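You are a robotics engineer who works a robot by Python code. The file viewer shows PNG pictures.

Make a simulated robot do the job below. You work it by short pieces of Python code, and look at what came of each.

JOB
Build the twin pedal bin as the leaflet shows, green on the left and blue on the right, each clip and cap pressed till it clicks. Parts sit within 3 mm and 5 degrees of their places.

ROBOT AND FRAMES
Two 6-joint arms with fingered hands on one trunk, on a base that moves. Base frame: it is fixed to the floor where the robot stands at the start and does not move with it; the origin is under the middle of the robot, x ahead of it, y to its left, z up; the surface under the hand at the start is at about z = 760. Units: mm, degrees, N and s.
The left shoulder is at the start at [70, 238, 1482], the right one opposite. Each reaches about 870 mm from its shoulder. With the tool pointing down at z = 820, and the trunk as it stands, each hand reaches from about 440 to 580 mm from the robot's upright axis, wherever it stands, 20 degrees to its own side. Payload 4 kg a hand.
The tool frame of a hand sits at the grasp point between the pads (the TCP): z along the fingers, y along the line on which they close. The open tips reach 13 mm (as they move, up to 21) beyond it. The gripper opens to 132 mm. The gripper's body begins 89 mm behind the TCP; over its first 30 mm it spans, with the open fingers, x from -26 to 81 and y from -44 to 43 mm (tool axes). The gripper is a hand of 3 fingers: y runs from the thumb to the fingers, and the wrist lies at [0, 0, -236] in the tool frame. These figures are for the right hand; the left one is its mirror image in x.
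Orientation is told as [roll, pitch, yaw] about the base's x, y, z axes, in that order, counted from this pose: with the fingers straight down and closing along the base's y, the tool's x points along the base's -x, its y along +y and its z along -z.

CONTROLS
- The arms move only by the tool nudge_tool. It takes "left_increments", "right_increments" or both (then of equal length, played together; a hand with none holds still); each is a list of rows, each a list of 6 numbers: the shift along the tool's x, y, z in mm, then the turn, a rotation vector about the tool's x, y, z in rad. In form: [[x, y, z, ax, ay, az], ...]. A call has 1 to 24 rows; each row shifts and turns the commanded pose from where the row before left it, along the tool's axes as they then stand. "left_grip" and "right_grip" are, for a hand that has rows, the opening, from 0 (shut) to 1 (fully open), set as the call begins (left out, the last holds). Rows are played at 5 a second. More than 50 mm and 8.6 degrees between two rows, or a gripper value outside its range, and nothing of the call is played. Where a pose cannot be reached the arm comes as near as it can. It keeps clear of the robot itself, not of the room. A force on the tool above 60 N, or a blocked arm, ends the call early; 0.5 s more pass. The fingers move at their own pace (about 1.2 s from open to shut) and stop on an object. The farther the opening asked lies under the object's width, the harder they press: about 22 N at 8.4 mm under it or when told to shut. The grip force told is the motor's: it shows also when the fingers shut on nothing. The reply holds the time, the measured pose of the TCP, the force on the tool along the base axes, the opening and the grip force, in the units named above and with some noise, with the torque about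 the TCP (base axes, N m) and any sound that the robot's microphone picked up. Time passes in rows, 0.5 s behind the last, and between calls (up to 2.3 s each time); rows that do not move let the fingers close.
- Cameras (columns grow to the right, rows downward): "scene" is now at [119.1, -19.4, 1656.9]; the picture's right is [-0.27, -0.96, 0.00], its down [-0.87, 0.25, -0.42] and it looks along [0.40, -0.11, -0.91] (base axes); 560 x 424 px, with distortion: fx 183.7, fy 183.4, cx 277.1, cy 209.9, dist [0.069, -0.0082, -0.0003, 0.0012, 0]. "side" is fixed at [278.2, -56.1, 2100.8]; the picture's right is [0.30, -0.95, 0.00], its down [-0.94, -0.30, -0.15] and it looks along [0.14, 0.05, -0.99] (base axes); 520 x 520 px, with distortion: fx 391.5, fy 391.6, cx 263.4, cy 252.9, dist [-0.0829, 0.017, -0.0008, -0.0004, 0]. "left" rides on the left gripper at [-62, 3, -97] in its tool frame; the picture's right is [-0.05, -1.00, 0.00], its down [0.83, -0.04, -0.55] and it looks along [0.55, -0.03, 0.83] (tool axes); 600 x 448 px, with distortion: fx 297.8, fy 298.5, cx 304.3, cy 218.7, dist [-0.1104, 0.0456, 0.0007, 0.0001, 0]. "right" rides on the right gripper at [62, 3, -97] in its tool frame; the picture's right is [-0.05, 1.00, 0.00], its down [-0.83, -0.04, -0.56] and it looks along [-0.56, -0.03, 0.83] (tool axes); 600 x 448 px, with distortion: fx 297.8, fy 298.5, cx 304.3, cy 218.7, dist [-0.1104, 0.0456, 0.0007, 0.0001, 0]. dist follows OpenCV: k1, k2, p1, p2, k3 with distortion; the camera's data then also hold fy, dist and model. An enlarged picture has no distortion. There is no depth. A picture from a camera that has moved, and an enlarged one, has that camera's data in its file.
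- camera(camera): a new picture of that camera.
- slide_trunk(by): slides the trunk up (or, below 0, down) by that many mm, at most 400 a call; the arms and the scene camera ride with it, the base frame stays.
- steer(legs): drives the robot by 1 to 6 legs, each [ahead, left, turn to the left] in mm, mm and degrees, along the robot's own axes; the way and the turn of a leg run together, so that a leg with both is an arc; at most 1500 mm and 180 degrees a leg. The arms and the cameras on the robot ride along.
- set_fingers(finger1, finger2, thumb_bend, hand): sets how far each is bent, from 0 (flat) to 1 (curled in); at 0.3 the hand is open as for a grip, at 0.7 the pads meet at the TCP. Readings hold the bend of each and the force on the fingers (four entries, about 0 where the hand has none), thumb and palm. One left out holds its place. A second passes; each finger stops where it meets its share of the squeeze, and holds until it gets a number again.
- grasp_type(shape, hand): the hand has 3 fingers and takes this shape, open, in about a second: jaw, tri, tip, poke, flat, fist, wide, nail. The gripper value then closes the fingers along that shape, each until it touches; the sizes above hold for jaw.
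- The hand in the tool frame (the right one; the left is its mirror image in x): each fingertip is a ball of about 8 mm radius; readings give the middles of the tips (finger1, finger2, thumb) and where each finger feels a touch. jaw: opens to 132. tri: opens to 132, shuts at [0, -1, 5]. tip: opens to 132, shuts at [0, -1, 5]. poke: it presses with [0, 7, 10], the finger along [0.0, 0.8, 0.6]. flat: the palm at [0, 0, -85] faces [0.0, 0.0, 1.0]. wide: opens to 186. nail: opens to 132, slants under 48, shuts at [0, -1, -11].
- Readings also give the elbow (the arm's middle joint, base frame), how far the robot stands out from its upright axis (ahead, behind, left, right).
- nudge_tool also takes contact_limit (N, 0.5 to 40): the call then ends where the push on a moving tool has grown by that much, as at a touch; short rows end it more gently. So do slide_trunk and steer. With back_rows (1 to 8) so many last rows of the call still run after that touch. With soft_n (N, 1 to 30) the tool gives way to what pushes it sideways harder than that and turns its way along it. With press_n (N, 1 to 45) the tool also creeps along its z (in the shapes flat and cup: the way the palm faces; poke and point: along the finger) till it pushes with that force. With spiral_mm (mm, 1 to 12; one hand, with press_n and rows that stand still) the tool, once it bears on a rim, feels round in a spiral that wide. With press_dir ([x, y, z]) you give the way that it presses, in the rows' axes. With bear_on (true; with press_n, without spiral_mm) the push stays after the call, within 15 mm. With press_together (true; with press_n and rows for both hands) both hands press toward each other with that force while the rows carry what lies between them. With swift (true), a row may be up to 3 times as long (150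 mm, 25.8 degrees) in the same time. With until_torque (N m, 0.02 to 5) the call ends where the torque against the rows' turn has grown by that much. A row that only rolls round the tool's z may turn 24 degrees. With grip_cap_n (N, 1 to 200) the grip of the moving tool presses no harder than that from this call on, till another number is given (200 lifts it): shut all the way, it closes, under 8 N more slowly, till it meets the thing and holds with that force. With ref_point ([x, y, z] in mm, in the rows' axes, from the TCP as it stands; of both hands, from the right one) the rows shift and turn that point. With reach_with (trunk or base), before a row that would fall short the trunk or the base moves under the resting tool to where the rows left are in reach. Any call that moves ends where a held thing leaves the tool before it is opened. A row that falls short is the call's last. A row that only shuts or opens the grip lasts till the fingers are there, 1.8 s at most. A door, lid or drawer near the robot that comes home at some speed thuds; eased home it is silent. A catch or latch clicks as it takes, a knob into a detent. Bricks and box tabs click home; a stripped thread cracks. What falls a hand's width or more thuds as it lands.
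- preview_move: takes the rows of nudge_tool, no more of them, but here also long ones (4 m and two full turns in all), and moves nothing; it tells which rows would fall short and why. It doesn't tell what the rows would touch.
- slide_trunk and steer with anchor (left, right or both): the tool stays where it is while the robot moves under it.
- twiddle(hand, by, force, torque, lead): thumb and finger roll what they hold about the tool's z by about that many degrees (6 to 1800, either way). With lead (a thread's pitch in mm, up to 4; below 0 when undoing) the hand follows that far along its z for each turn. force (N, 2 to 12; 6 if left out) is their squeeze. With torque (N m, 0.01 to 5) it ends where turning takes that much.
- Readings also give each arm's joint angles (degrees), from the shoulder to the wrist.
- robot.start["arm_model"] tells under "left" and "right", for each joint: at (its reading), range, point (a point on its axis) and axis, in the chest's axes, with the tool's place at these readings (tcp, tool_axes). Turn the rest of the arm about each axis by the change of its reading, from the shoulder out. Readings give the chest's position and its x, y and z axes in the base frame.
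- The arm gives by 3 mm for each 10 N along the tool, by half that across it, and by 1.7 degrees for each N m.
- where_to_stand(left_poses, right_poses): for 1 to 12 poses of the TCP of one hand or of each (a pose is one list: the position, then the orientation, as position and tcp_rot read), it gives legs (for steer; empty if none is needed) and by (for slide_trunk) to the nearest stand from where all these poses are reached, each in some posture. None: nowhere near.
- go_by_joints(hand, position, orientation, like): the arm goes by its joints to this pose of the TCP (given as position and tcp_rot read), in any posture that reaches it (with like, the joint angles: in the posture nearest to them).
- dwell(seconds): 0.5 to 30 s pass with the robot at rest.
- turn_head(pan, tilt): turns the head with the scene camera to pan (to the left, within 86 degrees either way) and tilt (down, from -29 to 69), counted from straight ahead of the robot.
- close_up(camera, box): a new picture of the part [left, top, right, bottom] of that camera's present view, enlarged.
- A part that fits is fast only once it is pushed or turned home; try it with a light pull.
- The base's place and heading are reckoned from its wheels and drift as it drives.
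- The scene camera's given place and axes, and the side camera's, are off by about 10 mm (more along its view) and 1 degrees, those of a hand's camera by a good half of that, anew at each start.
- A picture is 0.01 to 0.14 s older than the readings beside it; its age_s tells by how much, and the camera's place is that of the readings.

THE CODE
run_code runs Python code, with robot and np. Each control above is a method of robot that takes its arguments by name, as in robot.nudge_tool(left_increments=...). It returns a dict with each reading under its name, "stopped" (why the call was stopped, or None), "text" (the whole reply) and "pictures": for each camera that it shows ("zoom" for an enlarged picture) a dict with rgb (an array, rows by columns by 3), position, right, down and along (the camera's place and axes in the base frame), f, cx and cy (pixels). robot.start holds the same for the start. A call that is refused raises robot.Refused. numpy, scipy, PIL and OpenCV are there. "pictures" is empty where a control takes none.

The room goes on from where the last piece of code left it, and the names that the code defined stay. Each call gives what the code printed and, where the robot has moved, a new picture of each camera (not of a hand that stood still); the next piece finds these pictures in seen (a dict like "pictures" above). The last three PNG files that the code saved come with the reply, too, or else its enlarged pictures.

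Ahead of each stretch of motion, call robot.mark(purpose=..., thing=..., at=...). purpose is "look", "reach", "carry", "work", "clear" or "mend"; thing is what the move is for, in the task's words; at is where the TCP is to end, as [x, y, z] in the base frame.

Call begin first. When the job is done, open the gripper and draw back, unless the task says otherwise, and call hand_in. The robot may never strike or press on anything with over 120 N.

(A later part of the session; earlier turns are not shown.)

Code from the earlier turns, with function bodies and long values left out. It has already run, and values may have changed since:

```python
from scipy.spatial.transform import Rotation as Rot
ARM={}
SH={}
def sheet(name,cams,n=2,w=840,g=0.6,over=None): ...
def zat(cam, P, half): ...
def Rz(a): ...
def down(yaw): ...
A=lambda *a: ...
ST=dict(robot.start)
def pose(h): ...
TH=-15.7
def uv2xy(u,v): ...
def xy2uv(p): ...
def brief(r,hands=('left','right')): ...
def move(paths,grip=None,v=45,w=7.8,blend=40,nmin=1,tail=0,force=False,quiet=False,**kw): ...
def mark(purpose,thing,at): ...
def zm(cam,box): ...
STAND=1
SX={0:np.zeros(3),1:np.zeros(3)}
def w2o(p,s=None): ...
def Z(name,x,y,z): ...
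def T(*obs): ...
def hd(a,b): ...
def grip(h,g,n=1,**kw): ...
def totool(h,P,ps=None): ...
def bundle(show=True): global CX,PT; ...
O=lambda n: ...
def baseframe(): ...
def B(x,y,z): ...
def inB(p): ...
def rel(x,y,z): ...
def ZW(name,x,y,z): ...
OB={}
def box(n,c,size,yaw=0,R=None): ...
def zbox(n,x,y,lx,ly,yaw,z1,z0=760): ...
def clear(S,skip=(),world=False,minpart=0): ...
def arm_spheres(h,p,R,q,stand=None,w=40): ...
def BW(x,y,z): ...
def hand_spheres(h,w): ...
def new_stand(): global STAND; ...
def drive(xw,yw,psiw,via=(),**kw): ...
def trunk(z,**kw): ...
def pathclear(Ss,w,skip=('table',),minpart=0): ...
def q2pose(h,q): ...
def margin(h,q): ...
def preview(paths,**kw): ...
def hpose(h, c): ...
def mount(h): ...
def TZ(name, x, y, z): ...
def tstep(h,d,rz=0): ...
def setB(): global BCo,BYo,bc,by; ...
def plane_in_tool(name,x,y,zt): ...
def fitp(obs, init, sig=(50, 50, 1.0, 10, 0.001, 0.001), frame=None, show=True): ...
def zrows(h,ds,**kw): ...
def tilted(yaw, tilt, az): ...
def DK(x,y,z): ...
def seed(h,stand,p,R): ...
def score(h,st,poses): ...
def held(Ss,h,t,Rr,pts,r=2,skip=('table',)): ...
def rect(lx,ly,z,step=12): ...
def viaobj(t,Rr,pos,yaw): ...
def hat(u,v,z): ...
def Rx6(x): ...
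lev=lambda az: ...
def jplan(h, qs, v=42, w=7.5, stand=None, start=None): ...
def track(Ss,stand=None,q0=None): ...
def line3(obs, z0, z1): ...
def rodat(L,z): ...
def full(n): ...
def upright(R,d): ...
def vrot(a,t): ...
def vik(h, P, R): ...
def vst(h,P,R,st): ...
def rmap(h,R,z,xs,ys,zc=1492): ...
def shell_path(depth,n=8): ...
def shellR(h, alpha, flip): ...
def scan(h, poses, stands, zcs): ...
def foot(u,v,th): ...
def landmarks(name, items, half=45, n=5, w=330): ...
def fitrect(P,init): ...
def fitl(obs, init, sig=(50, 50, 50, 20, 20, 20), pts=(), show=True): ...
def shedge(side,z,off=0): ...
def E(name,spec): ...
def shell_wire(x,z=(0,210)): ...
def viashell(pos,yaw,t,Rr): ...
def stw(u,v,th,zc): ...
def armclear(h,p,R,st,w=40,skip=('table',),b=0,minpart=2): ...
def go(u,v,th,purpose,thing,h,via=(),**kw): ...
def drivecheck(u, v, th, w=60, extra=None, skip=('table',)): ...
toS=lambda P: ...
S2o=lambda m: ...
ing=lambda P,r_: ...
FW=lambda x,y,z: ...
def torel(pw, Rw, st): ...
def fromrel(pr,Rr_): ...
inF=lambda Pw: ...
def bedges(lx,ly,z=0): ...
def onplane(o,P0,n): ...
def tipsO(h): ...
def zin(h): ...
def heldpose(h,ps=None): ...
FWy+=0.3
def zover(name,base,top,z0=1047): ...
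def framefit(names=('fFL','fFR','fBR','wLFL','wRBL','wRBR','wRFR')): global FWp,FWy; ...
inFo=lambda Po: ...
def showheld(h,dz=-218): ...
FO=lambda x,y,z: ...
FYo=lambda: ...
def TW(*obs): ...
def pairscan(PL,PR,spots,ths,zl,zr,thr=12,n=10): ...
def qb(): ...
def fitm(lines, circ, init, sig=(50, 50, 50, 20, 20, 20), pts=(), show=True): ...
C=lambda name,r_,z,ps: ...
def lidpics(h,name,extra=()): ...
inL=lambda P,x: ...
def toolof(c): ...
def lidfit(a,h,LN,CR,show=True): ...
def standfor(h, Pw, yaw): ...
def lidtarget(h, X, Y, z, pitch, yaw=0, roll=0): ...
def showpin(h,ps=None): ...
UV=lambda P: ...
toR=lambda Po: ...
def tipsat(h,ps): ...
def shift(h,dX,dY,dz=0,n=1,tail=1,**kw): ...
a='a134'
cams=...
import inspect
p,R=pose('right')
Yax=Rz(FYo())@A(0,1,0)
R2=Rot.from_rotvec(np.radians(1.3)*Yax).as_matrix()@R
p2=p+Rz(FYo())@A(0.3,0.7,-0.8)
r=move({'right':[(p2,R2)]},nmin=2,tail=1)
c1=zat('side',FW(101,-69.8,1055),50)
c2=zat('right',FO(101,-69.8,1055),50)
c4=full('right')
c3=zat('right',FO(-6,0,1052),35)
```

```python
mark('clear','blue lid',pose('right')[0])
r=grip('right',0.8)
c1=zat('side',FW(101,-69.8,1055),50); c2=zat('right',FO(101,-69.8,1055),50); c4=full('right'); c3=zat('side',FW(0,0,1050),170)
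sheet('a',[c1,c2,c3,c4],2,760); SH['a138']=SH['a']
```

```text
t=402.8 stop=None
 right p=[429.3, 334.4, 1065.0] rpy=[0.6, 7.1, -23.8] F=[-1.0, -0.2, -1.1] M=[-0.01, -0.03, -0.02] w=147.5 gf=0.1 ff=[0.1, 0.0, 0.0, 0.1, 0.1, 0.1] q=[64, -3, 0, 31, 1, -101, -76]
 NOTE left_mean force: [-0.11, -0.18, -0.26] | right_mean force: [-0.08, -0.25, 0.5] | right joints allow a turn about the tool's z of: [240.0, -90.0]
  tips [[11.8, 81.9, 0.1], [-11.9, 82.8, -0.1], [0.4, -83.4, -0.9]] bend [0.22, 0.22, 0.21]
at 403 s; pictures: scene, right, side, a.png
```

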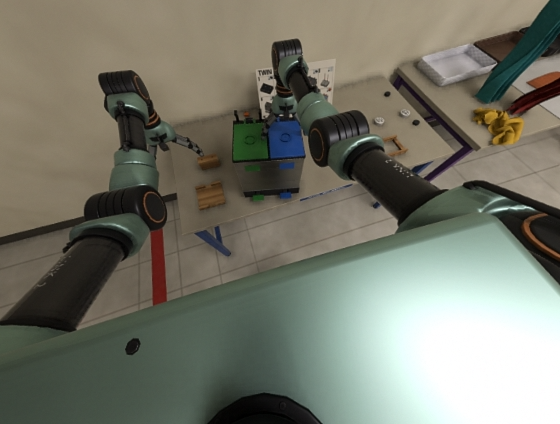

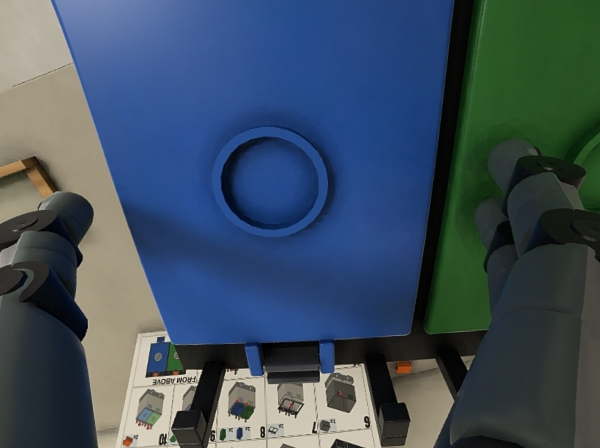

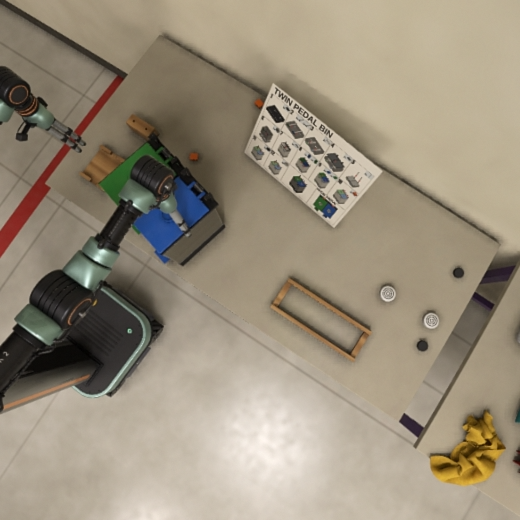

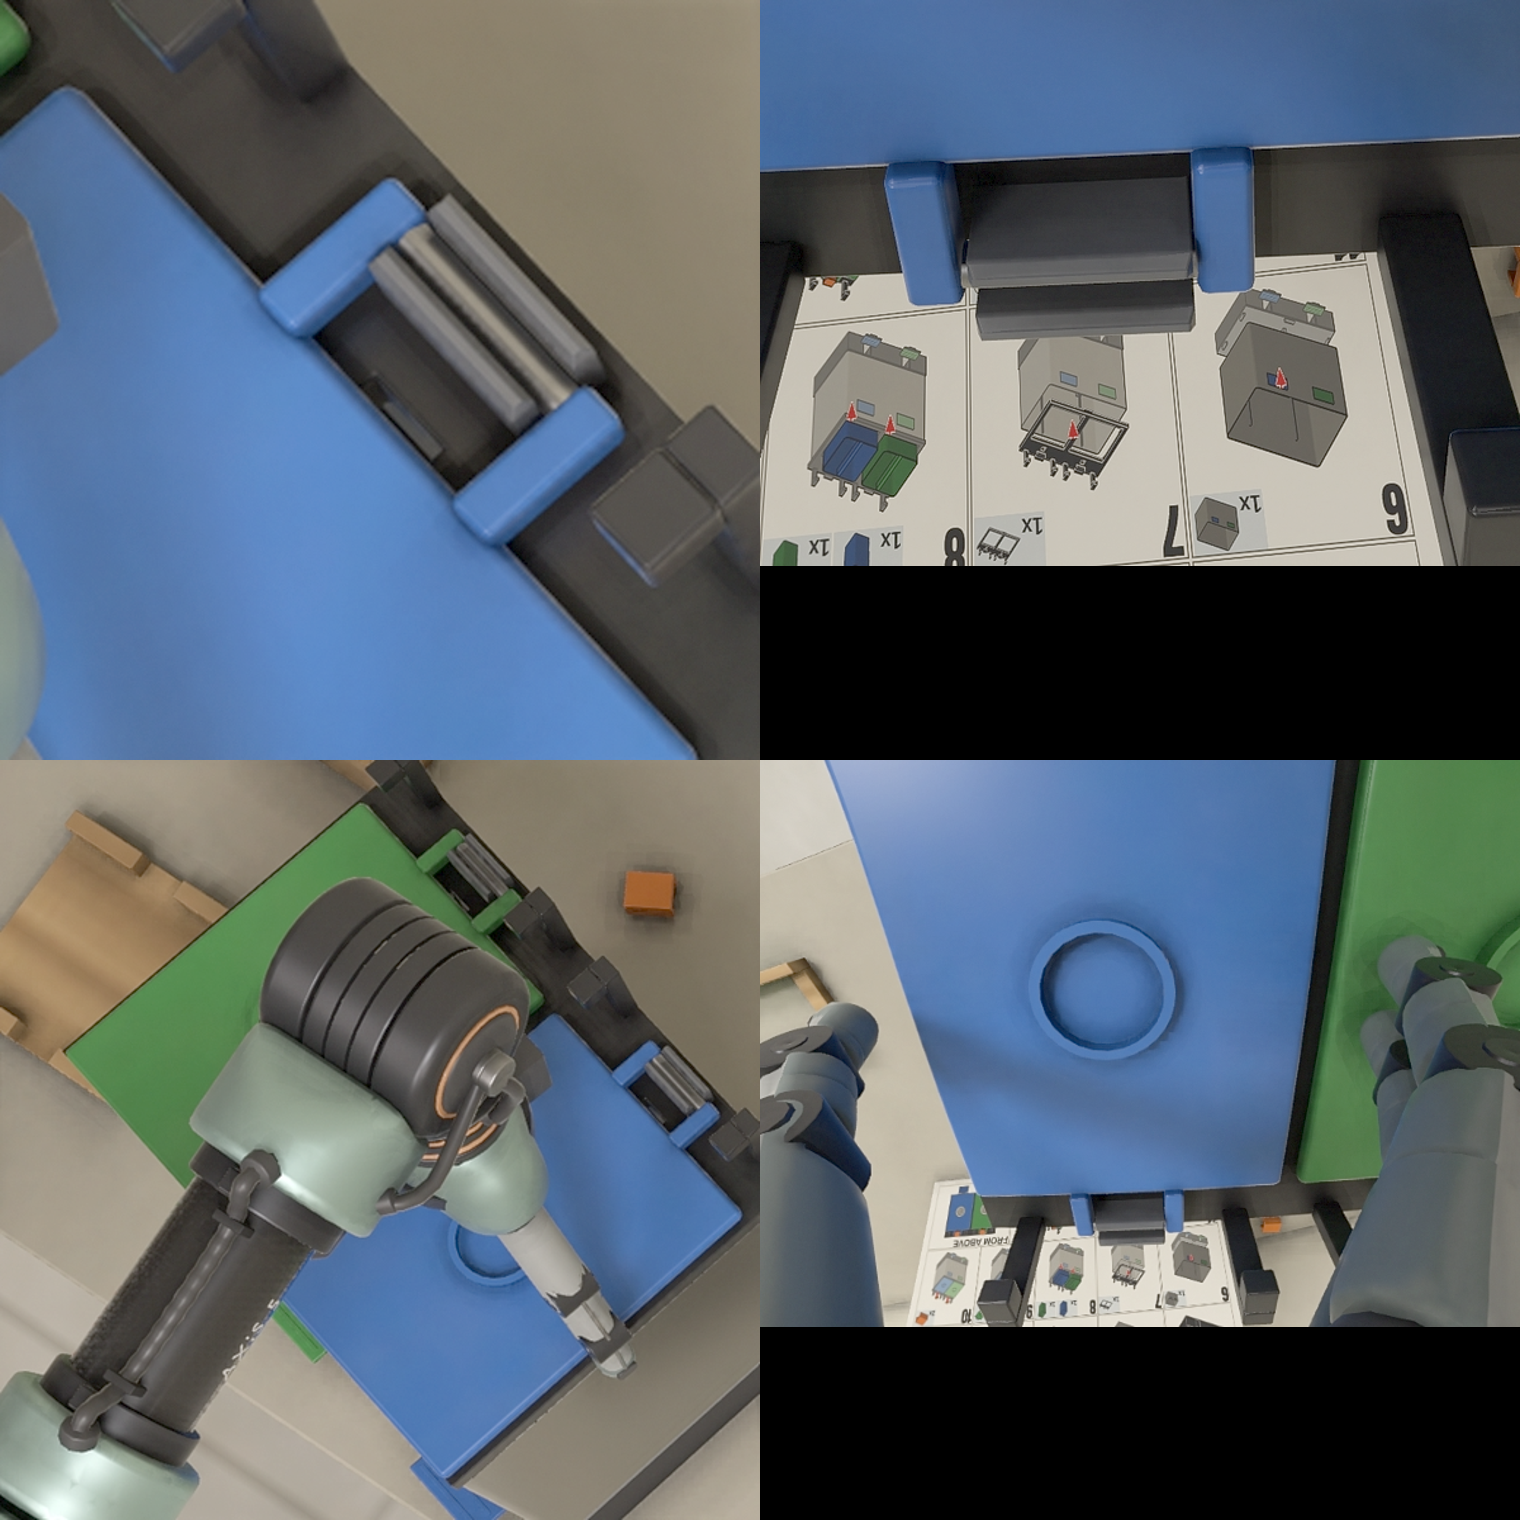

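```python
for nm,(x,y) in dict(bl_in1=(5,133),bl_in2=(40,103),gr_in=(12,68),back1=(150,162),back2=(620,672),out1=(700,1258),out2=(660,1291),out3=(540,1388),out4=(470,1446),front1=(400,1442),front2=(330,1364)).items():
    print(nm,inF(ZW('a138',x,y,1049.3)))
for nm,(x,y) in dict(ringL=(449,1245),ringB=(490,1287)).items():
    print(nm,inF(ZW('a138',x,y,1055)))
```

```text
bl_in1 [  69.9   -4.3 1049.3]
bl_in2 [  76.3   -4.3 1049.3]
gr_in [  76.7    2.1 1049.3]
back1 [  81.9  -21.  1049.3]
back2 [  81.6 -119.  1049.3]
out1 [  53.1 -138.3 1049.3]
out2 [  29.5 -137.4 1049.3]
out3 [ -40.4 -134.3 1049.3]
out4 [ -81.1 -132.9 1049.3]
front1 [-103.3 -110.  1049.3]
front2 [-103.4  -60.9 1049.3]
ringL [ -27.2  -57.6 1055. ]
ringB [ -26.3  -85.2 1055. ]
at 403 s; pictures: none, as the robot has not moved
```

```python
cs=[zat('side',FW(-98,-136,1049),28),zat('side',FW(83,-136,1049),28),zat('side',FW(78,0,1049),28),zat('side',FW(-98,-50,1049),28)]
sheet('a',cs,2,700); SH['a139']=SH['a']
```

```text
at 403 s; pictures: a.png
```

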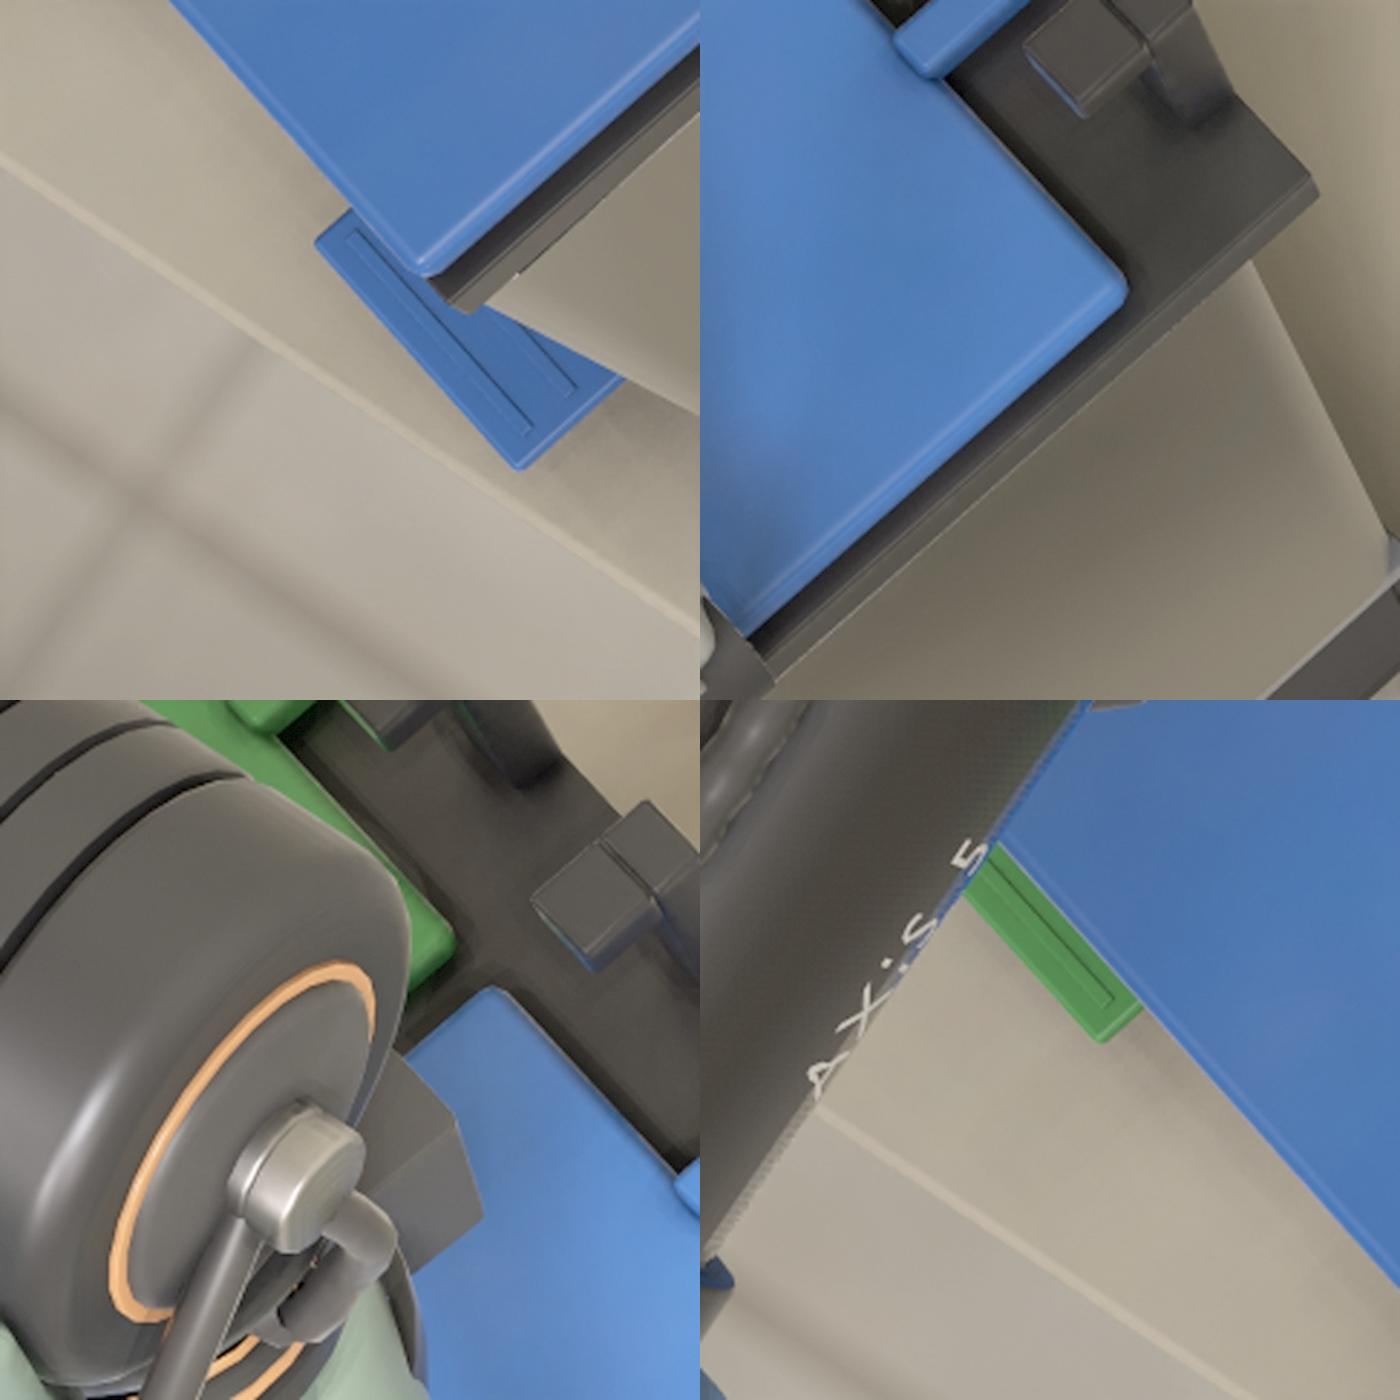

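```python
print('outer edge, lower silhouette z=1045.5')
for x,y in [(442,271),(560,167),(690,52),(752,633),(930,475),(1120,305)]: print(inF(ZW('a139',x,y,1045.5)))
print('frame top edge z=1044.3')
for x,y in [(456,302),(580,192),(690,96),(764,659),(1050,408),(1310,176)]: print(inF(ZW('a139',x,y,1044.3)))
print('inner edge top'); 
for x,y in [(410,1055),(482,991)]: print(inF(ZW('a139',x,y,1049)))
print('green inner lower')
for x,y in [(412,990),(450,956)]: print(inF(ZW('a139',x,y,1045.5)))
print('back edge')
for x,y in [(510,993),(670,1168),(948,82),(1120,272)]: print(inF(ZW('a139',x,y,1049)))
print('front edge')
for x,y in [(172,2),(410,266),(998,842),(1396,1285)]: print(inF(ZW('a139',x,y,1046)))
```

```text
outer edge, lower silhouette z=1045.5
[ -97.3 -136.2 1045.5]
[ -75.4 -136.3 1045.5]
[ -51.1 -136.2 1045.5]
[   8.4 -136.2 1045.5]
[  42.2 -136.1 1045.5]
[  78.7 -135.9 1045.5]
frame top edge z=1044.3
[ -98.8 -140.6 1044.3]
[ -75.7 -140.5 1044.3]
[ -55.3 -140.7 1044.3]
[   7.2 -139.9 1044.3]
[  61.4 -140.1 1044.3]
[ 111.5 -139.8 1044.3]
inner edge top
[  65.2   -4.7 1049. ]
[  79.1   -4.5 1049. ]
green inner lower
[  72.     3.9 1045.5]
[  79.4    4.1 1045.5]
back edge
[  81.9   -7.5 1049. ]
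[  81.6  -43.  1049. ]
[  82.1  -95.6 1049. ]
[  81.7 -133.3 1049. ]
front edge
[-100.3  -81.1 1046. ]
[-100.1 -132.8 1046. ]
[-100.7  -22.2 1046. ]
[-100.4 -109.5 1046. ]
at 403 s; pictures: none, as the robot has not moved
```

```python
cs=[zm('side',[285,160,345,220]),zm('side',[310,150,370,210]),zat('side',A(710,360,770),25),zat('side',np.r_[uv2xy(887.6,461),770],25)]
sheet('a',cs,2,800,g=0.9); SH['a140']=SH['a']
```

```text
at 403 s; pictures: a.png
```

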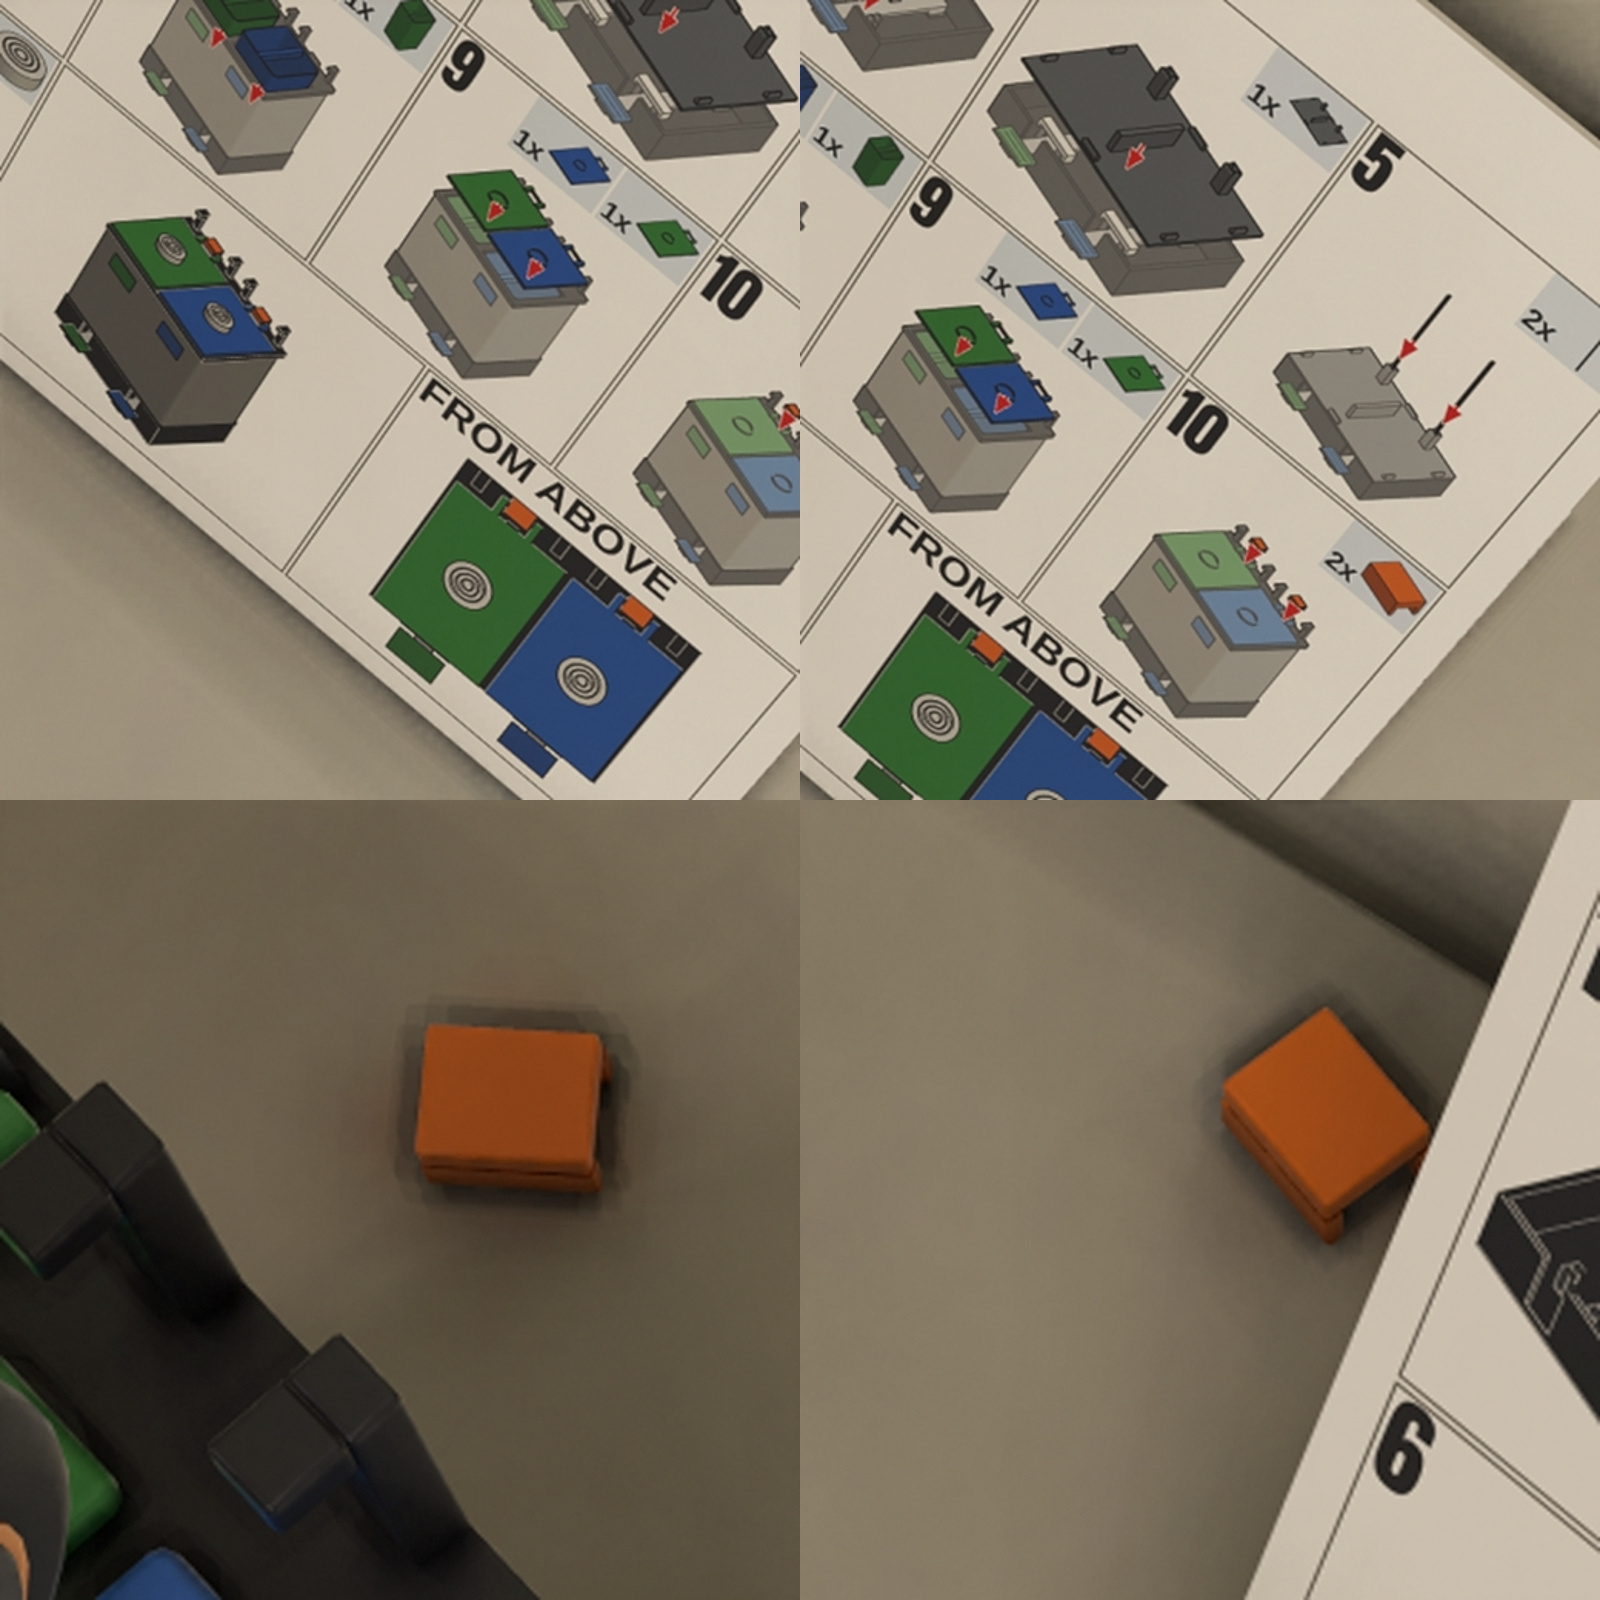

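```python
CL={}
for nm,ps in dict(oc1=[(428,1024),(601,1035),(592,1165),(416,1154)],oc2=[(1326,1008),(1431,1133),(1327,1212),(1222,1088)]).items():
    P=np.array([ZW('a140',x,y,774) for x,y in ps]); c=P.mean(0); d=(P[1]-P[0])+(P[2]-P[3])
    CL[nm]=(c,np.degrees(np.arctan2(d[1],d[0]))); print(nm,c,xy2uv(c[:2]),'long yaw',CL[nm][1],[round(np.linalg.norm(P[i]-P[i-1]),1) for i in range(4)])
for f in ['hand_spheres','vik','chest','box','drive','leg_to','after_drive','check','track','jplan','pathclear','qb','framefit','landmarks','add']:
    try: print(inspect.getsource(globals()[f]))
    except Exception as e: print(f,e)
for n,(c,hf,R) in OB.items(): print(n,np.round(c),np.round(xy2uv(c[:2])),np.round(hf),round(np.degrees(np.arctan2(R[1,0],R[0,0])),1))
for h in ARM: print(h,{k:np.round(v,2).tolist() if isinstance(v,np.ndarray) else v for k,v in ARM[h].items()})
```

```text
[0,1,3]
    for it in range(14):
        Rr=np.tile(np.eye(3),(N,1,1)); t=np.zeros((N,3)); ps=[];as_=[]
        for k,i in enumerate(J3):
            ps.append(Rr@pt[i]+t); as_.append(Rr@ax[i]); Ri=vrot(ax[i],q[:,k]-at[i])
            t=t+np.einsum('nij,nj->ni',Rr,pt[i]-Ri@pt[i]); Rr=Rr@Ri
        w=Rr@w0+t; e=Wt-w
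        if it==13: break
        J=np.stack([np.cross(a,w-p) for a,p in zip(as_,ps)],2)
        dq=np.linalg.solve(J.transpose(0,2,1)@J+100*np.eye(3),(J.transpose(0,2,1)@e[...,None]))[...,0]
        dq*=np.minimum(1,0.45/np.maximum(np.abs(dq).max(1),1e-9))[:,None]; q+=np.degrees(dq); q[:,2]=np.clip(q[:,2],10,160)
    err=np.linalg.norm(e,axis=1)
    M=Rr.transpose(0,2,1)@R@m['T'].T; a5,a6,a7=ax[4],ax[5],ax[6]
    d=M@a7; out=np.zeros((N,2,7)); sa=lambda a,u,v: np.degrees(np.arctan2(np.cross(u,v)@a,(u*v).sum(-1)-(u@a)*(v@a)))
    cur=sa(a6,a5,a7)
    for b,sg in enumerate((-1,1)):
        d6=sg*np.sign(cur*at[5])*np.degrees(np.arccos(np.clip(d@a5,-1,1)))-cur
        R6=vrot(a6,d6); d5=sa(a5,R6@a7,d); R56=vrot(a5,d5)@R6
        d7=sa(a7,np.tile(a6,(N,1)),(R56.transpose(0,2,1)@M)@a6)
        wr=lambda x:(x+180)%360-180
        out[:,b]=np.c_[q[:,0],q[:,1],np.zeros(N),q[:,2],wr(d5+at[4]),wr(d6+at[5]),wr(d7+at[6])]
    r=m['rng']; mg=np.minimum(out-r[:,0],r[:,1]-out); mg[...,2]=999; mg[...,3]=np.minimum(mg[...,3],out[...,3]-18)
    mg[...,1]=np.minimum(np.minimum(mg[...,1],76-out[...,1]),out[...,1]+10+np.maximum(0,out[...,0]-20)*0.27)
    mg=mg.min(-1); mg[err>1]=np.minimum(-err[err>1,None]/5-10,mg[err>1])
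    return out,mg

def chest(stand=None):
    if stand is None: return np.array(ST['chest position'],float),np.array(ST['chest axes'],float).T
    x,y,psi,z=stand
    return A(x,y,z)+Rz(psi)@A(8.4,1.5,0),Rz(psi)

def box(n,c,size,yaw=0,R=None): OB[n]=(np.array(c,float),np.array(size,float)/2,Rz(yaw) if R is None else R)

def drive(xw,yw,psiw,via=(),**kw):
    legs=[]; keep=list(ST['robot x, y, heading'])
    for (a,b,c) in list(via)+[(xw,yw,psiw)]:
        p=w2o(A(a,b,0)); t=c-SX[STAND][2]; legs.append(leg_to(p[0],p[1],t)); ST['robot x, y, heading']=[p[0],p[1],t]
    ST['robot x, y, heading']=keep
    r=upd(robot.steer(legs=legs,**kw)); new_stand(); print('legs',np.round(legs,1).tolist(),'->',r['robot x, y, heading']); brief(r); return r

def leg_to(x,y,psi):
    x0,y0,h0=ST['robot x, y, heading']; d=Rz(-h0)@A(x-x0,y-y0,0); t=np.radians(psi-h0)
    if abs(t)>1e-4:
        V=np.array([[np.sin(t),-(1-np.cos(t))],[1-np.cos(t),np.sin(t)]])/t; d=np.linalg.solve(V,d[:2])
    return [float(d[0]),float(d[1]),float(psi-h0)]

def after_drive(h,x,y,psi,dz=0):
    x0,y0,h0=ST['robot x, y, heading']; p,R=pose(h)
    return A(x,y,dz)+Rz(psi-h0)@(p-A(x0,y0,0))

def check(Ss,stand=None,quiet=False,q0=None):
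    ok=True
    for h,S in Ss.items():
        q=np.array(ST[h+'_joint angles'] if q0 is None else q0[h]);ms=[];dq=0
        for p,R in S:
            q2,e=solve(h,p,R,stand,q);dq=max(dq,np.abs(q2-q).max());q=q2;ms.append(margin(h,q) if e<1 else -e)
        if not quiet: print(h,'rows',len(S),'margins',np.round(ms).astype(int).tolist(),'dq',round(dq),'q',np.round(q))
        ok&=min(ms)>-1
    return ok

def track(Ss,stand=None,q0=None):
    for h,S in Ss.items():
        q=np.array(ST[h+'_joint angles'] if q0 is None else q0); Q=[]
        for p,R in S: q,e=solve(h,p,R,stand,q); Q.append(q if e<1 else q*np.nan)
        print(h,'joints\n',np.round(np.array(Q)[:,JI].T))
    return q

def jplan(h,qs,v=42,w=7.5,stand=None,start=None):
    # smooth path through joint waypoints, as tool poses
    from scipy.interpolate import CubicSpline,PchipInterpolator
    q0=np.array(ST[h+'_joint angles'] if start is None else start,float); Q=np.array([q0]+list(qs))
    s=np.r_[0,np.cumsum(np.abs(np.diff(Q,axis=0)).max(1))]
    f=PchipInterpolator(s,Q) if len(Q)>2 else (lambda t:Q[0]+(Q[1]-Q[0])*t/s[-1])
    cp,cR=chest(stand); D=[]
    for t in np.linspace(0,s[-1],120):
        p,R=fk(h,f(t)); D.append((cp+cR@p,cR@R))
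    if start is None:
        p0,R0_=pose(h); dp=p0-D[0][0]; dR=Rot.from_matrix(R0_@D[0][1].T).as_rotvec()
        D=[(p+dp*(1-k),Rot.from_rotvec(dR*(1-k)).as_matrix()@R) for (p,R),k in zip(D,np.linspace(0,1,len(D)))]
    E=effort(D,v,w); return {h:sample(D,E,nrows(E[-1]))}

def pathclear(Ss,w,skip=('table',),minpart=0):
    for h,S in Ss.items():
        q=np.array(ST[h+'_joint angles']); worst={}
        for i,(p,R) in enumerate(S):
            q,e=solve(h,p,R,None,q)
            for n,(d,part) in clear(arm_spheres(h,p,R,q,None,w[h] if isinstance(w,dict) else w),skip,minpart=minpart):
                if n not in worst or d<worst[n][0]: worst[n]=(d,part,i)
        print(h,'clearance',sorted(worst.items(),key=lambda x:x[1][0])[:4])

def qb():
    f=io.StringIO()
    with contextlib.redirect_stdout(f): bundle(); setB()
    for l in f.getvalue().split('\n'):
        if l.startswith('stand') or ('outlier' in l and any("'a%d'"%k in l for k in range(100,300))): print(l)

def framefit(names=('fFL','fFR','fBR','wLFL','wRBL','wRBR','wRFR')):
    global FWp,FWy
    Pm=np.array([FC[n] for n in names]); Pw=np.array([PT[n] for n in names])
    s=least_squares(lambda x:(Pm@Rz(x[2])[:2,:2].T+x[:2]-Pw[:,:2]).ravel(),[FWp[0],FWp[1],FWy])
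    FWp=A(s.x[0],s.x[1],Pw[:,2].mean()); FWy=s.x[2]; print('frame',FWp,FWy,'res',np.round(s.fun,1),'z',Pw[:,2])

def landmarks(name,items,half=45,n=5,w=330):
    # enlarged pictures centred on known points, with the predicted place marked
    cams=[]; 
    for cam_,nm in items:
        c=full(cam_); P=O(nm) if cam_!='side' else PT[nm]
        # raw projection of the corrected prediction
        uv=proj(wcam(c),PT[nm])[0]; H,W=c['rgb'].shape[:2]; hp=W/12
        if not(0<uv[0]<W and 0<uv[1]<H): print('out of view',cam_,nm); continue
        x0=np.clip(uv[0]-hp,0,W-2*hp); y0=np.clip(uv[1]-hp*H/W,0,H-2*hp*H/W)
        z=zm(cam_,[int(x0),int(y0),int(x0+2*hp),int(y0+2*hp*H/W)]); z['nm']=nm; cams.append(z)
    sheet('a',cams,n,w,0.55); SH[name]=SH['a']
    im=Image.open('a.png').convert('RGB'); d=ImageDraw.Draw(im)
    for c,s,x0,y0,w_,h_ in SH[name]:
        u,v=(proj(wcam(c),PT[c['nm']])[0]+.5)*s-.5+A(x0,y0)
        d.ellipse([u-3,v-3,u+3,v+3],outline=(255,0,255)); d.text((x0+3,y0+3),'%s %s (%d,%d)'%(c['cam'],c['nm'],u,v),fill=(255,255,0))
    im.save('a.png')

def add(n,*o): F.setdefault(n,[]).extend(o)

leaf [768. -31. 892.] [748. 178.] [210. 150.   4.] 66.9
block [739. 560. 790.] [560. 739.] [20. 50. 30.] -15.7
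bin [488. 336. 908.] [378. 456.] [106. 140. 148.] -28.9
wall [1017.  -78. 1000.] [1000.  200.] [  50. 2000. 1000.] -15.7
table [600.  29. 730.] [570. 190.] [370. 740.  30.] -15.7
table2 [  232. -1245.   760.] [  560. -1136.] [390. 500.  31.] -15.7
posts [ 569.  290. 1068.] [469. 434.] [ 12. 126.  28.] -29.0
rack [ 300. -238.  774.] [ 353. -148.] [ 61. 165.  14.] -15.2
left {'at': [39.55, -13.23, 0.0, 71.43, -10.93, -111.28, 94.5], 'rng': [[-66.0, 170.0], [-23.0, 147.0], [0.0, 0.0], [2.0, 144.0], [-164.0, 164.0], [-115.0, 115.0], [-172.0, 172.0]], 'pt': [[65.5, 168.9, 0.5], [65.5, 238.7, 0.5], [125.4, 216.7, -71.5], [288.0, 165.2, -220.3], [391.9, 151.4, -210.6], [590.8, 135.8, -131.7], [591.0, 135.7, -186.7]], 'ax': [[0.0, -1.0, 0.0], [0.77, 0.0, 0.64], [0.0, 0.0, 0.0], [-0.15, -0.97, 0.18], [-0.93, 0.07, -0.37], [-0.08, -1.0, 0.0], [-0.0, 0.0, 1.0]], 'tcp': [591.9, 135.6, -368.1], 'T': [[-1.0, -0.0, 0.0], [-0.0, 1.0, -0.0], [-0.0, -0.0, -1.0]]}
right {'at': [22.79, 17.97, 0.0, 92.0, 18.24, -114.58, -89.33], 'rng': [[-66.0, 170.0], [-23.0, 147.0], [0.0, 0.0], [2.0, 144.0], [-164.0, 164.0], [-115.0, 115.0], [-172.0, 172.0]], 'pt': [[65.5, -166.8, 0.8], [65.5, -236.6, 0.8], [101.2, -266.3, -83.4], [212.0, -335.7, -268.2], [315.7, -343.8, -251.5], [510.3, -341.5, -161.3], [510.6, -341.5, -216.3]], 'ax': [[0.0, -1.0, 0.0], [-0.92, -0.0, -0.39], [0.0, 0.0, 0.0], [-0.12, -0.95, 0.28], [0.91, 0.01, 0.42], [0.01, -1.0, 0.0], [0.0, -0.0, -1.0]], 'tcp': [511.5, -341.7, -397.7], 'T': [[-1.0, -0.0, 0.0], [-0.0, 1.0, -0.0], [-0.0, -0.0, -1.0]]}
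at 403 s; pictures: none, as the robot has not moved
```

```python
for nm in CL: print(nm,CL[nm],xy2uv(CL[nm][0][:2]))
print(SX[STAND], ST['robot x, y, heading'], ST['chest position'])
print({k:ST[k] for k in ST if 'stand' in k or 'elbow' in k or 'head' in k})
```

```text
oc1 (array([710.4, 359.8, 774. ]), np.float64(-75.4295536461884)) [586.6 538.6]
oc2 (array([978.7, 203.9, 774. ]), np.float64(-123.32183277446734)) [887.  461.1]
[49.   1.9 -5.1] [-176.3, 678.6, -12.8] [-169.4, 675.5, 1420.5]
{'left_elbow': [210.4, 813.8, 1257.4], 'right_elbow': [136.8, 378.9, 1306.2], 'robot x, y, heading': [-176.3, 678.6, -12.8], 'stands out': [735.0, 268.0, 299.0, 296.0], 'head pan, tilt': [-15.9, 65.3]}
at 403 s; pictures: none, as the robot has not moved
```

```python
def uvbox(n,u0,u1,v0,v1,z0,z1): box(n,(*uv2xy((u0+u1)/2,(v0+v1)/2),(z0+z1)/2),(u1-u0,v1-v0,z1-z0),TH)
uvbox('stretch',215,926,872,920,0,700); uvbox('tray',325,445,675,795,760,800); uvbox('stretchR',215,926,-530,-480,0,700)
def body_spheres(st):
    x,y,psi,zc=st; S=[]
    for a in np.linspace(-215,215,9):
        for b in (-195,195): S.append((a,b,200,20,7))
    for b in np.linspace(-195,195,9):
        for a in (-215,215): S.append((a,b,200,20,7))
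    for z in (740,900,1050):
        for a in (-130,-65):
            for b in (-55,0,55): S.append((a,b,z,22,8))
    for a in (-20,110):
        for b in (-100,0,100): S+=[(a,b,zc-80,62,9),(a,b,zc+30,62,9)]
    S+=[(72,238,zc,75,9),(72,-238,zc,75,9)]
    S=np.array(S,float); S[:,:3]=S[:,:3]@Rz(psi).T+A(x,y,0); return S
def search(h,p,Rs,stands,zcs,w=45,thr=8,n=12,skip=('table',)):
    res=[]
    for k,R in enumerate(Rs):
        for zc in zcs:
            M=scan(h,[(p,R)],stands,[zc])[:,0,0]
            for i in np.where(M>thr)[0]:
                st=stw(*stands[i],zc); bc=clear(body_spheres(st),world=True)
                if bc[0][1][0]<15: continue
                ac,q=armclear(h,p,R,st,w,skip,0,1)
                res.append((ac[0][1][0],k,zc,stands[i],int(M[i]),ac[:2],bc[0],q))
    res.sort(key=lambda x:-min(x[0],60)-0.3*min(x[4],25)-0.1*min(x[6][1][0],60))
    for x in res[:n]: print(x)
    return res
import time; t0=time.time()
stands=[(u,v,th) for u in range(0,760,50) for v in range(1130,1400,35) for th in range(-150,-20,10)]
p1=A(710.4,359.8,775); Rs=[down(-74.6),down(105.4)]
for h in ('left','right'):
    print(h); res=search(h,p1,Rs,stands,[1280,1380],n=8)
print(time.time()-t0)
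```

```text
left
(25, 0, 1280, (550, 1305, -140), 27, [('bin', (25, 3)), ('posts', (31, 3))], ('stretch', (77, 7)), [23, 43, 0, 50, 39, -82, 145])
(25, 0, 1380, (550, 1270, -150), 25, [('bin', (25, 3)), ('posts', (31, 3))], ('stretch', (54, 7)), [4, 47, 0, 45, 53, -64, 146])
(24, 0, 1280, (500, 1305, -140), 27, [('bin', (24, 3)), ('posts', (31, 3))], ('stretch', (77, 7)), [17, 48, 0, 51, 46, -80, 143])
(24, 0, 1380, (500, 1270, -150), 25, [('bin', (24, 3)), ('posts', (31, 3))], ('stretch', (54, 7)), [-2, 50, 0, 44, 61, -61, 142])
(24, 0, 1280, (450, 1305, -140), 22, [('bin', (24, 3)), ('posts', (30, 3))], ('stretch', (77, 7)), [11, 53, 0, 51, 54, -77, 140])
(24, 0, 1280, (450, 1305, -130), 22, [('bin', (24, 3)), ('posts', (30, 3))], ('stretch', (75, 7)), [33, 38, 0, 41, 32, -81, 133])
(25, 0, 1280, (550, 1270, -130), 27, [('bin', (25, 3)), ('posts', (31, 3))], ('stretch', (40, 7)), [30, 29, 0, 54, 25, -87, 144])
(25, 0, 1280, (600, 1270, -130), 26, [('bin', (25, 3)), ('posts', (31, 3))], ('stretch', (40, 7)), [36, 23, 0, 48, 19, -86, 146])
right
(21, 0, 1280, (600, 1340, -30), 17, [('bin', (21, 4)), ('posts', (29, 4))], ('wall', (46, 7)), [22, 52, 0, 36, 48, -76, -102])
(21, 1, 1280, (600, 1340, -30), 17, [('bin', (21, 4)), ('posts', (29, 4))], ('wall', (46, 7)), [22, 52, 0, 36, 48, -76, 78])
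(17, 0, 1280, (550, 1305, -40), 23, [('bin', (17, 4)), ('posts', (27, 4))], ('stretch', (77, 7)), [34, 35, 0, 41, 28, -82, -97])
(20, 0, 1280, (550, 1340, -30), 13, [('bin', (20, 4)), ('posts', (29, 4))], ('wall', (96, 7)), [31, 47, 0, 31, 40, -76, -101])
(17, 1, 1280, (550, 1305, -40), 23, [('bin', (17, 4)), ('posts', (27, 4))], ('stretch', (77, 7)), [34, 35, 0, 41, 28, -82, 83])
(20, 1, 1280, (550, 1340, -30), 13, [('bin', (20, 4)), ('posts', (29, 4))], ('wall', (96, 7)), [31, 47, 0, 31, 40, -76, 79])
(18, 0, 1280, (600, 1270, -50), 28, [('bin', (18, 4)), ('posts', (29, 4))], ('stretch', (40, 7)), [33, 27, 0, 50, 22, -87, -98])
(18, 0, 1280, (600, 1305, -40), 28, [('bin', (18, 4)), ('posts', (28, 4))], ('wall', (40, 7)), [27, 40, 0, 47, 35, -82, -98])
1.5273520946502686
at 403 s; pictures: none, as the robot has not moved
```

```python
p2=A(978.7,203.9,775); Rs2=[down(-123.3),down(56.7)]
stands=[(u,v,th) for u in range(300,760,30) for v in range(1130,1300,25) for th in range(-140,-50,10)]
for h in ('left',):
    print(h,'end'); res=search(h,p2,Rs2,stands,[1200,1280],w=40,n=8)
stands=[(u,v,th) for u in range(60,280,20) for v in range(-100,700,30) for th in range(-90,91,10)]
for h in ('left','right'):
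    print(h,'front'); res=search(h,p2,Rs2,stands,[1280,1320,1360,1400],w=40,n=8)
```

```text
left end
(5, 1, 1200, (600, 1255, -130), 10, [('wall', (5, 1)), ('leaf', (48, 3))], ('stretch', (25, 7)), [39, 53, 0, 28, 39, -84, -113])
(1, 0, 1200, (600, 1255, -130), 10, [('wall', (1, 1)), ('leaf', (48, 3))], ('stretch', (25, 7)), [39, 53, 0, 28, 39, -84, 67])
left front
(1, 0, 1280, (100, 500, -60), 25, [('wall', (1, 1)), ('posts', (12, 5))], ('table', (63, 8)), [22, 48, 0, 44, 44, -79, 9])
(5, 1, 1280, (140, 140, -40), 14, [('wall', (5, 1)), ('leaf', (40, 4))], ('table', (52, 8)), [22, 54, 0, 32, 51, -74, 157])
(1, 0, 1280, (120, 350, -50), 25, [('wall', (1, 1)), ('posts', (7, 5))], ('table', (58, 8)), [14, 51, 0, 51, 50, -79, 3])
(1, 0, 1280, (120, 380, -50), 28, [('wall', (1, 1)), ('posts', (1, 5))], ('table', (58, 8)), [18, 47, 0, 51, 45, -81, 4])
(1, 0, 1280, (120, 470, -50), 27, [('wall', (1, 1)), ('posts', (1, 5))], ('table', (58, 8)), [30, 37, 0, 46, 32, -83, 7])
(5, 1, 1280, (120, 200, -40), 11, [('wall', (5, 1)), ('posts', (30, 5))], ('table', (72, 8)), [31, 48, 0, 29, 41, -76, 161])
(5, 1, 1280, (140, 200, -30), 11, [('wall', (5, 1)), ('posts', (22, 5))], ('table', (67, 8)), [41, 36, 0, 29, 27, -78, 161])
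(1, 0, 1280, (100, 470, -60), 24, [('wall', (1, 1)), ('posts', (12, 5))], ('table', (63, 8)), [17, 51, 0, 46, 50, -78, 9])
right front
(5, 1, 1280, (120, 470, 50), 27, [('wall', (5, 1)), ('leaf', (23, 4))], ('table', (58, 8)), [28, 40, 0, 46, 35, -82, -139])
(5, 1, 1280, (120, 500, 50), 29, [('wall', (5, 1)), ('leaf', (24, 4))], ('table', (58, 8)), [24, 43, 0, 48, 39, -82, -140])
(5, 1, 1280, (120, 530, 50), 29, [('wall', (5, 1)), ('leaf', (26, 4))], ('table', (58, 8)), [20, 46, 0, 49, 43, -81, -141])
(5, 1, 1280, (120, 560, 50), 26, [('wall', (5, 1)), ('posts', (24, 5))], ('table', (58, 8)), [17, 49, 0, 49, 47, -79, -143])
(5, 1, 1280, (100, 440, 60), 24, [('wall', (5, 1)), ('leaf', (22, 4))], ('table', (63, 8)), [20, 50, 0, 43, 47, -78, -137])
(5, 1, 1280, (120, 440, 50), 24, [('wall', (5, 1)), ('leaf', (23, 4))], ('table', (58, 8)), [32, 36, 0, 43, 30, -82, -138])
(5, 1, 1280, (100, 470, 60), 23, [('wall', (5, 1)), ('leaf', (23, 4))], ('table', (63, 8)), [15, 53, 0, 45, 52, -77, -138])
(5, 1, 1280, (140, 500, 40), 27, [('wall', (5, 1)), ('posts', (22, 5))], ('table', (52, 8)), [35, 29, 0, 45, 24, -84, -143])
at 403 s; pictures: none, as the robot has not moved
```

```python
seatG=FW(101,69.8,1062); seatB=FW(101,-69.8,1062); Rseat=down(FWy-90); Rp1=down(-74.6)
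poses=[(p1,Rp1),(p1+A(0,0,212),Rp1),(p1+A(0,0,315),Rp1),(seatG+A(0,0,30),Rseat),(seatG,Rseat)]; zcs=[1280,1492,1492,1492,1492]
stands=[(u,v,th) for u in range(100,560,20) for v in range(1140,1320,15) for th in range(-135,-70,5)]
M=scan('left',poses,stands,zcs)[:,:,0]
res=[]
for i in np.where(M.min(1)>8)[0]:
    st=stw(*stands[i],1280); bc=clear(body_spheres(st),world=True)
    if bc[0][1][0]<25: continue
    ac,q=armclear('left',p1,Rp1,st,45,('table',),0,1)
    if ac[0][1][0]>=18: res.append((stands[i],np.round(M[i]).astype(int).tolist(),ac[:2],bc[0],q))
res.sort(key=lambda x:x[0][0]-4*min(x[1]))
print(len(res))
for x in res[:16]: print(x)
```

```text
178
((200, 1260, -125), [9, 9, 10, 23, 26], [('bin', (25, 4)), ('posts', (32, 3))], ('stretch', (32, 7)), [26, 53, 0, 27, 48, -73, 108])
((220, 1245, -115), [14, 14, 20, 18, 23], [('bin', (25, 3)), ('posts', (31, 3))], ('stretch', (28, 7)), [36, 40, 0, 32, 32, -78, 112])
((240, 1245, -115), [19, 19, 19, 18, 22], [('bin', (25, 3)), ('posts', (31, 3))], ('stretch', (28, 7)), [34, 39, 0, 37, 32, -80, 115])
((240, 1260, -120), [16, 16, 22, 19, 24], [('bin', (25, 3)), ('posts', (31, 3))], ('stretch', (36, 7)), [32, 45, 0, 34, 38, -78, 114])
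((220, 1260, -125), [16, 16, 10, 21, 25], [('bin', (25, 3)), ('posts', (31, 3))], ('stretch', (32, 7)), [22, 52, 0, 34, 49, -75, 113])
((220, 1260, -120), [9, 9, 21, 20, 25], [('bin', (26, 3)), ('posts', (32, 3))], ('stretch', (36, 7)), [35, 45, 0, 27, 37, -76, 110])
((260, 1260, -120), [20, 20, 21, 18, 23], [('bin', (25, 3)), ('posts', (31, 3))], ('stretch', (36, 7)), [30, 43, 0, 38, 37, -79, 118])
((260, 1245, -115), [22, 22, 18, 17, 22], [('bin', (25, 3)), ('posts', (31, 3))], ('stretch', (28, 7)), [33, 38, 0, 40, 31, -81, 118])
((240, 1260, -125), [21, 21, 11, 20, 24], [('bin', (25, 3)), ('posts', (31, 3))], ('stretch', (32, 7)), [20, 52, 0, 39, 49, -77, 118])
((260, 1275, -125), [16, 16, 16, 20, 25], [('bin', (25, 3)), ('posts', (31, 3))], ('stretch', (47, 7)), [27, 49, 0, 34, 43, -77, 116])
((240, 1275, -125), [10, 10, 15, 21, 25], [('bin', (25, 3)), ('posts', (31, 3))], ('stretch', (47, 7)), [30, 49, 0, 28, 43, -75, 112])
((260, 1260, -125), [25, 25, 13, 19, 23], [('bin', (25, 3)), ('posts', (31, 3))], ('stretch', (32, 7)), [19, 51, 0, 43, 48, -78, 121])
((280, 1260, -120), [23, 23, 20, 18, 22], [('bin', (25, 3)), ('posts', (31, 3))], ('stretch', (36, 7)), [29, 42, 0, 41, 36, -81, 121])
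((280, 1275, -125), [20, 20, 18, 20, 24], [('bin', (25, 3)), ('posts', (31, 3))], ('stretch', (47, 7)), [26, 48, 0, 38, 43, -78, 120])
((260, 1230, -105), [12, 12, 16, 20, 16], [('bin', (25, 3)), ('posts', (31, 3))], ('stretch', (32, 7)), [46, 25, 0, 30, 17, -79, 114])
((260, 1245, -110), [12, 12, 17, 20, 18], [('bin', (25, 3)), ('posts', (31, 3))], ('stretch', (36, 7)), [43, 30, 0, 30, 22, -79, 115])
at 403 s; pictures: none, as the robot has not moved
```

```python
S1=(295,1272,-121)
M=scan('left',poses,[S1],zcs)[0,:,0]; print(M, clear(body_spheres(stw(*S1,1280)),world=True))
for (p,R),zc in zip(poses,zcs): print(armclear('left',p,R,stw(*S1,zc),45,('table',),0,1))
def outline(u,v,th,z=0):
    c=np.array([(235,215),(235,-215),(-235,-215),(-235,215),(235,215)],float); P=np.c_[c,np.full(5,z)]@Rz(th+TH).T+np.r_[uv2xy(u,v),0]
    return np.vstack([np.linspace(a,b,8) for a,b in zip(P,P[1:])])
VIA=[(-200,1000,-35),(20,1275,-85)]
sc=full('scene'); sd=full('side')
ov=[(np.array([w2o(x) for x in outline(*s)]),(255,0,255)) for s in VIA+[S1]]
sheet('a',[sc],1,1300,0.6,over=ov)
qh,_=vst('left',p1+A(0,0,345),Rp1,stw(*S1,1492)); print(qh[0,0],_)
```

```text
[19.4 19.4 19.9 19.  24. ] [('stretch', (47, 7)), ('table', (347, 8)), ('wall', (357, 7))]
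([('bin', (25, 3)), ('posts', (31, 3)), ('block', (108, 2))], [32, 41, 0, 37, 34, -80, 120])
([('bin', (31, 1)), ('posts', (31, 1)), ('block', (201, 1))], [32, 41, 0, 37, 34, -80, 120])
([('posts', (41, 1)), ('bin', (56, 1)), ('leaf', (272, 1))], [27, 49, 0, 58, 42, -95, 129])
([('posts', (10, 1)), ('bin', (29, 1)), ('block', (320, 1))], [43, 35, 0, 48, 25, -96, 85])
([('bin', (-1, 1)), ('posts', (10, 1)), ('block', (296, 1))], [43, 34, 0, 42, 24, -91, 83])
[ 27.8  51.3   0.   61.8  44.2 -98.7 130.2] [[16.3 16.3]]
at 403 s; pictures: a.png
```

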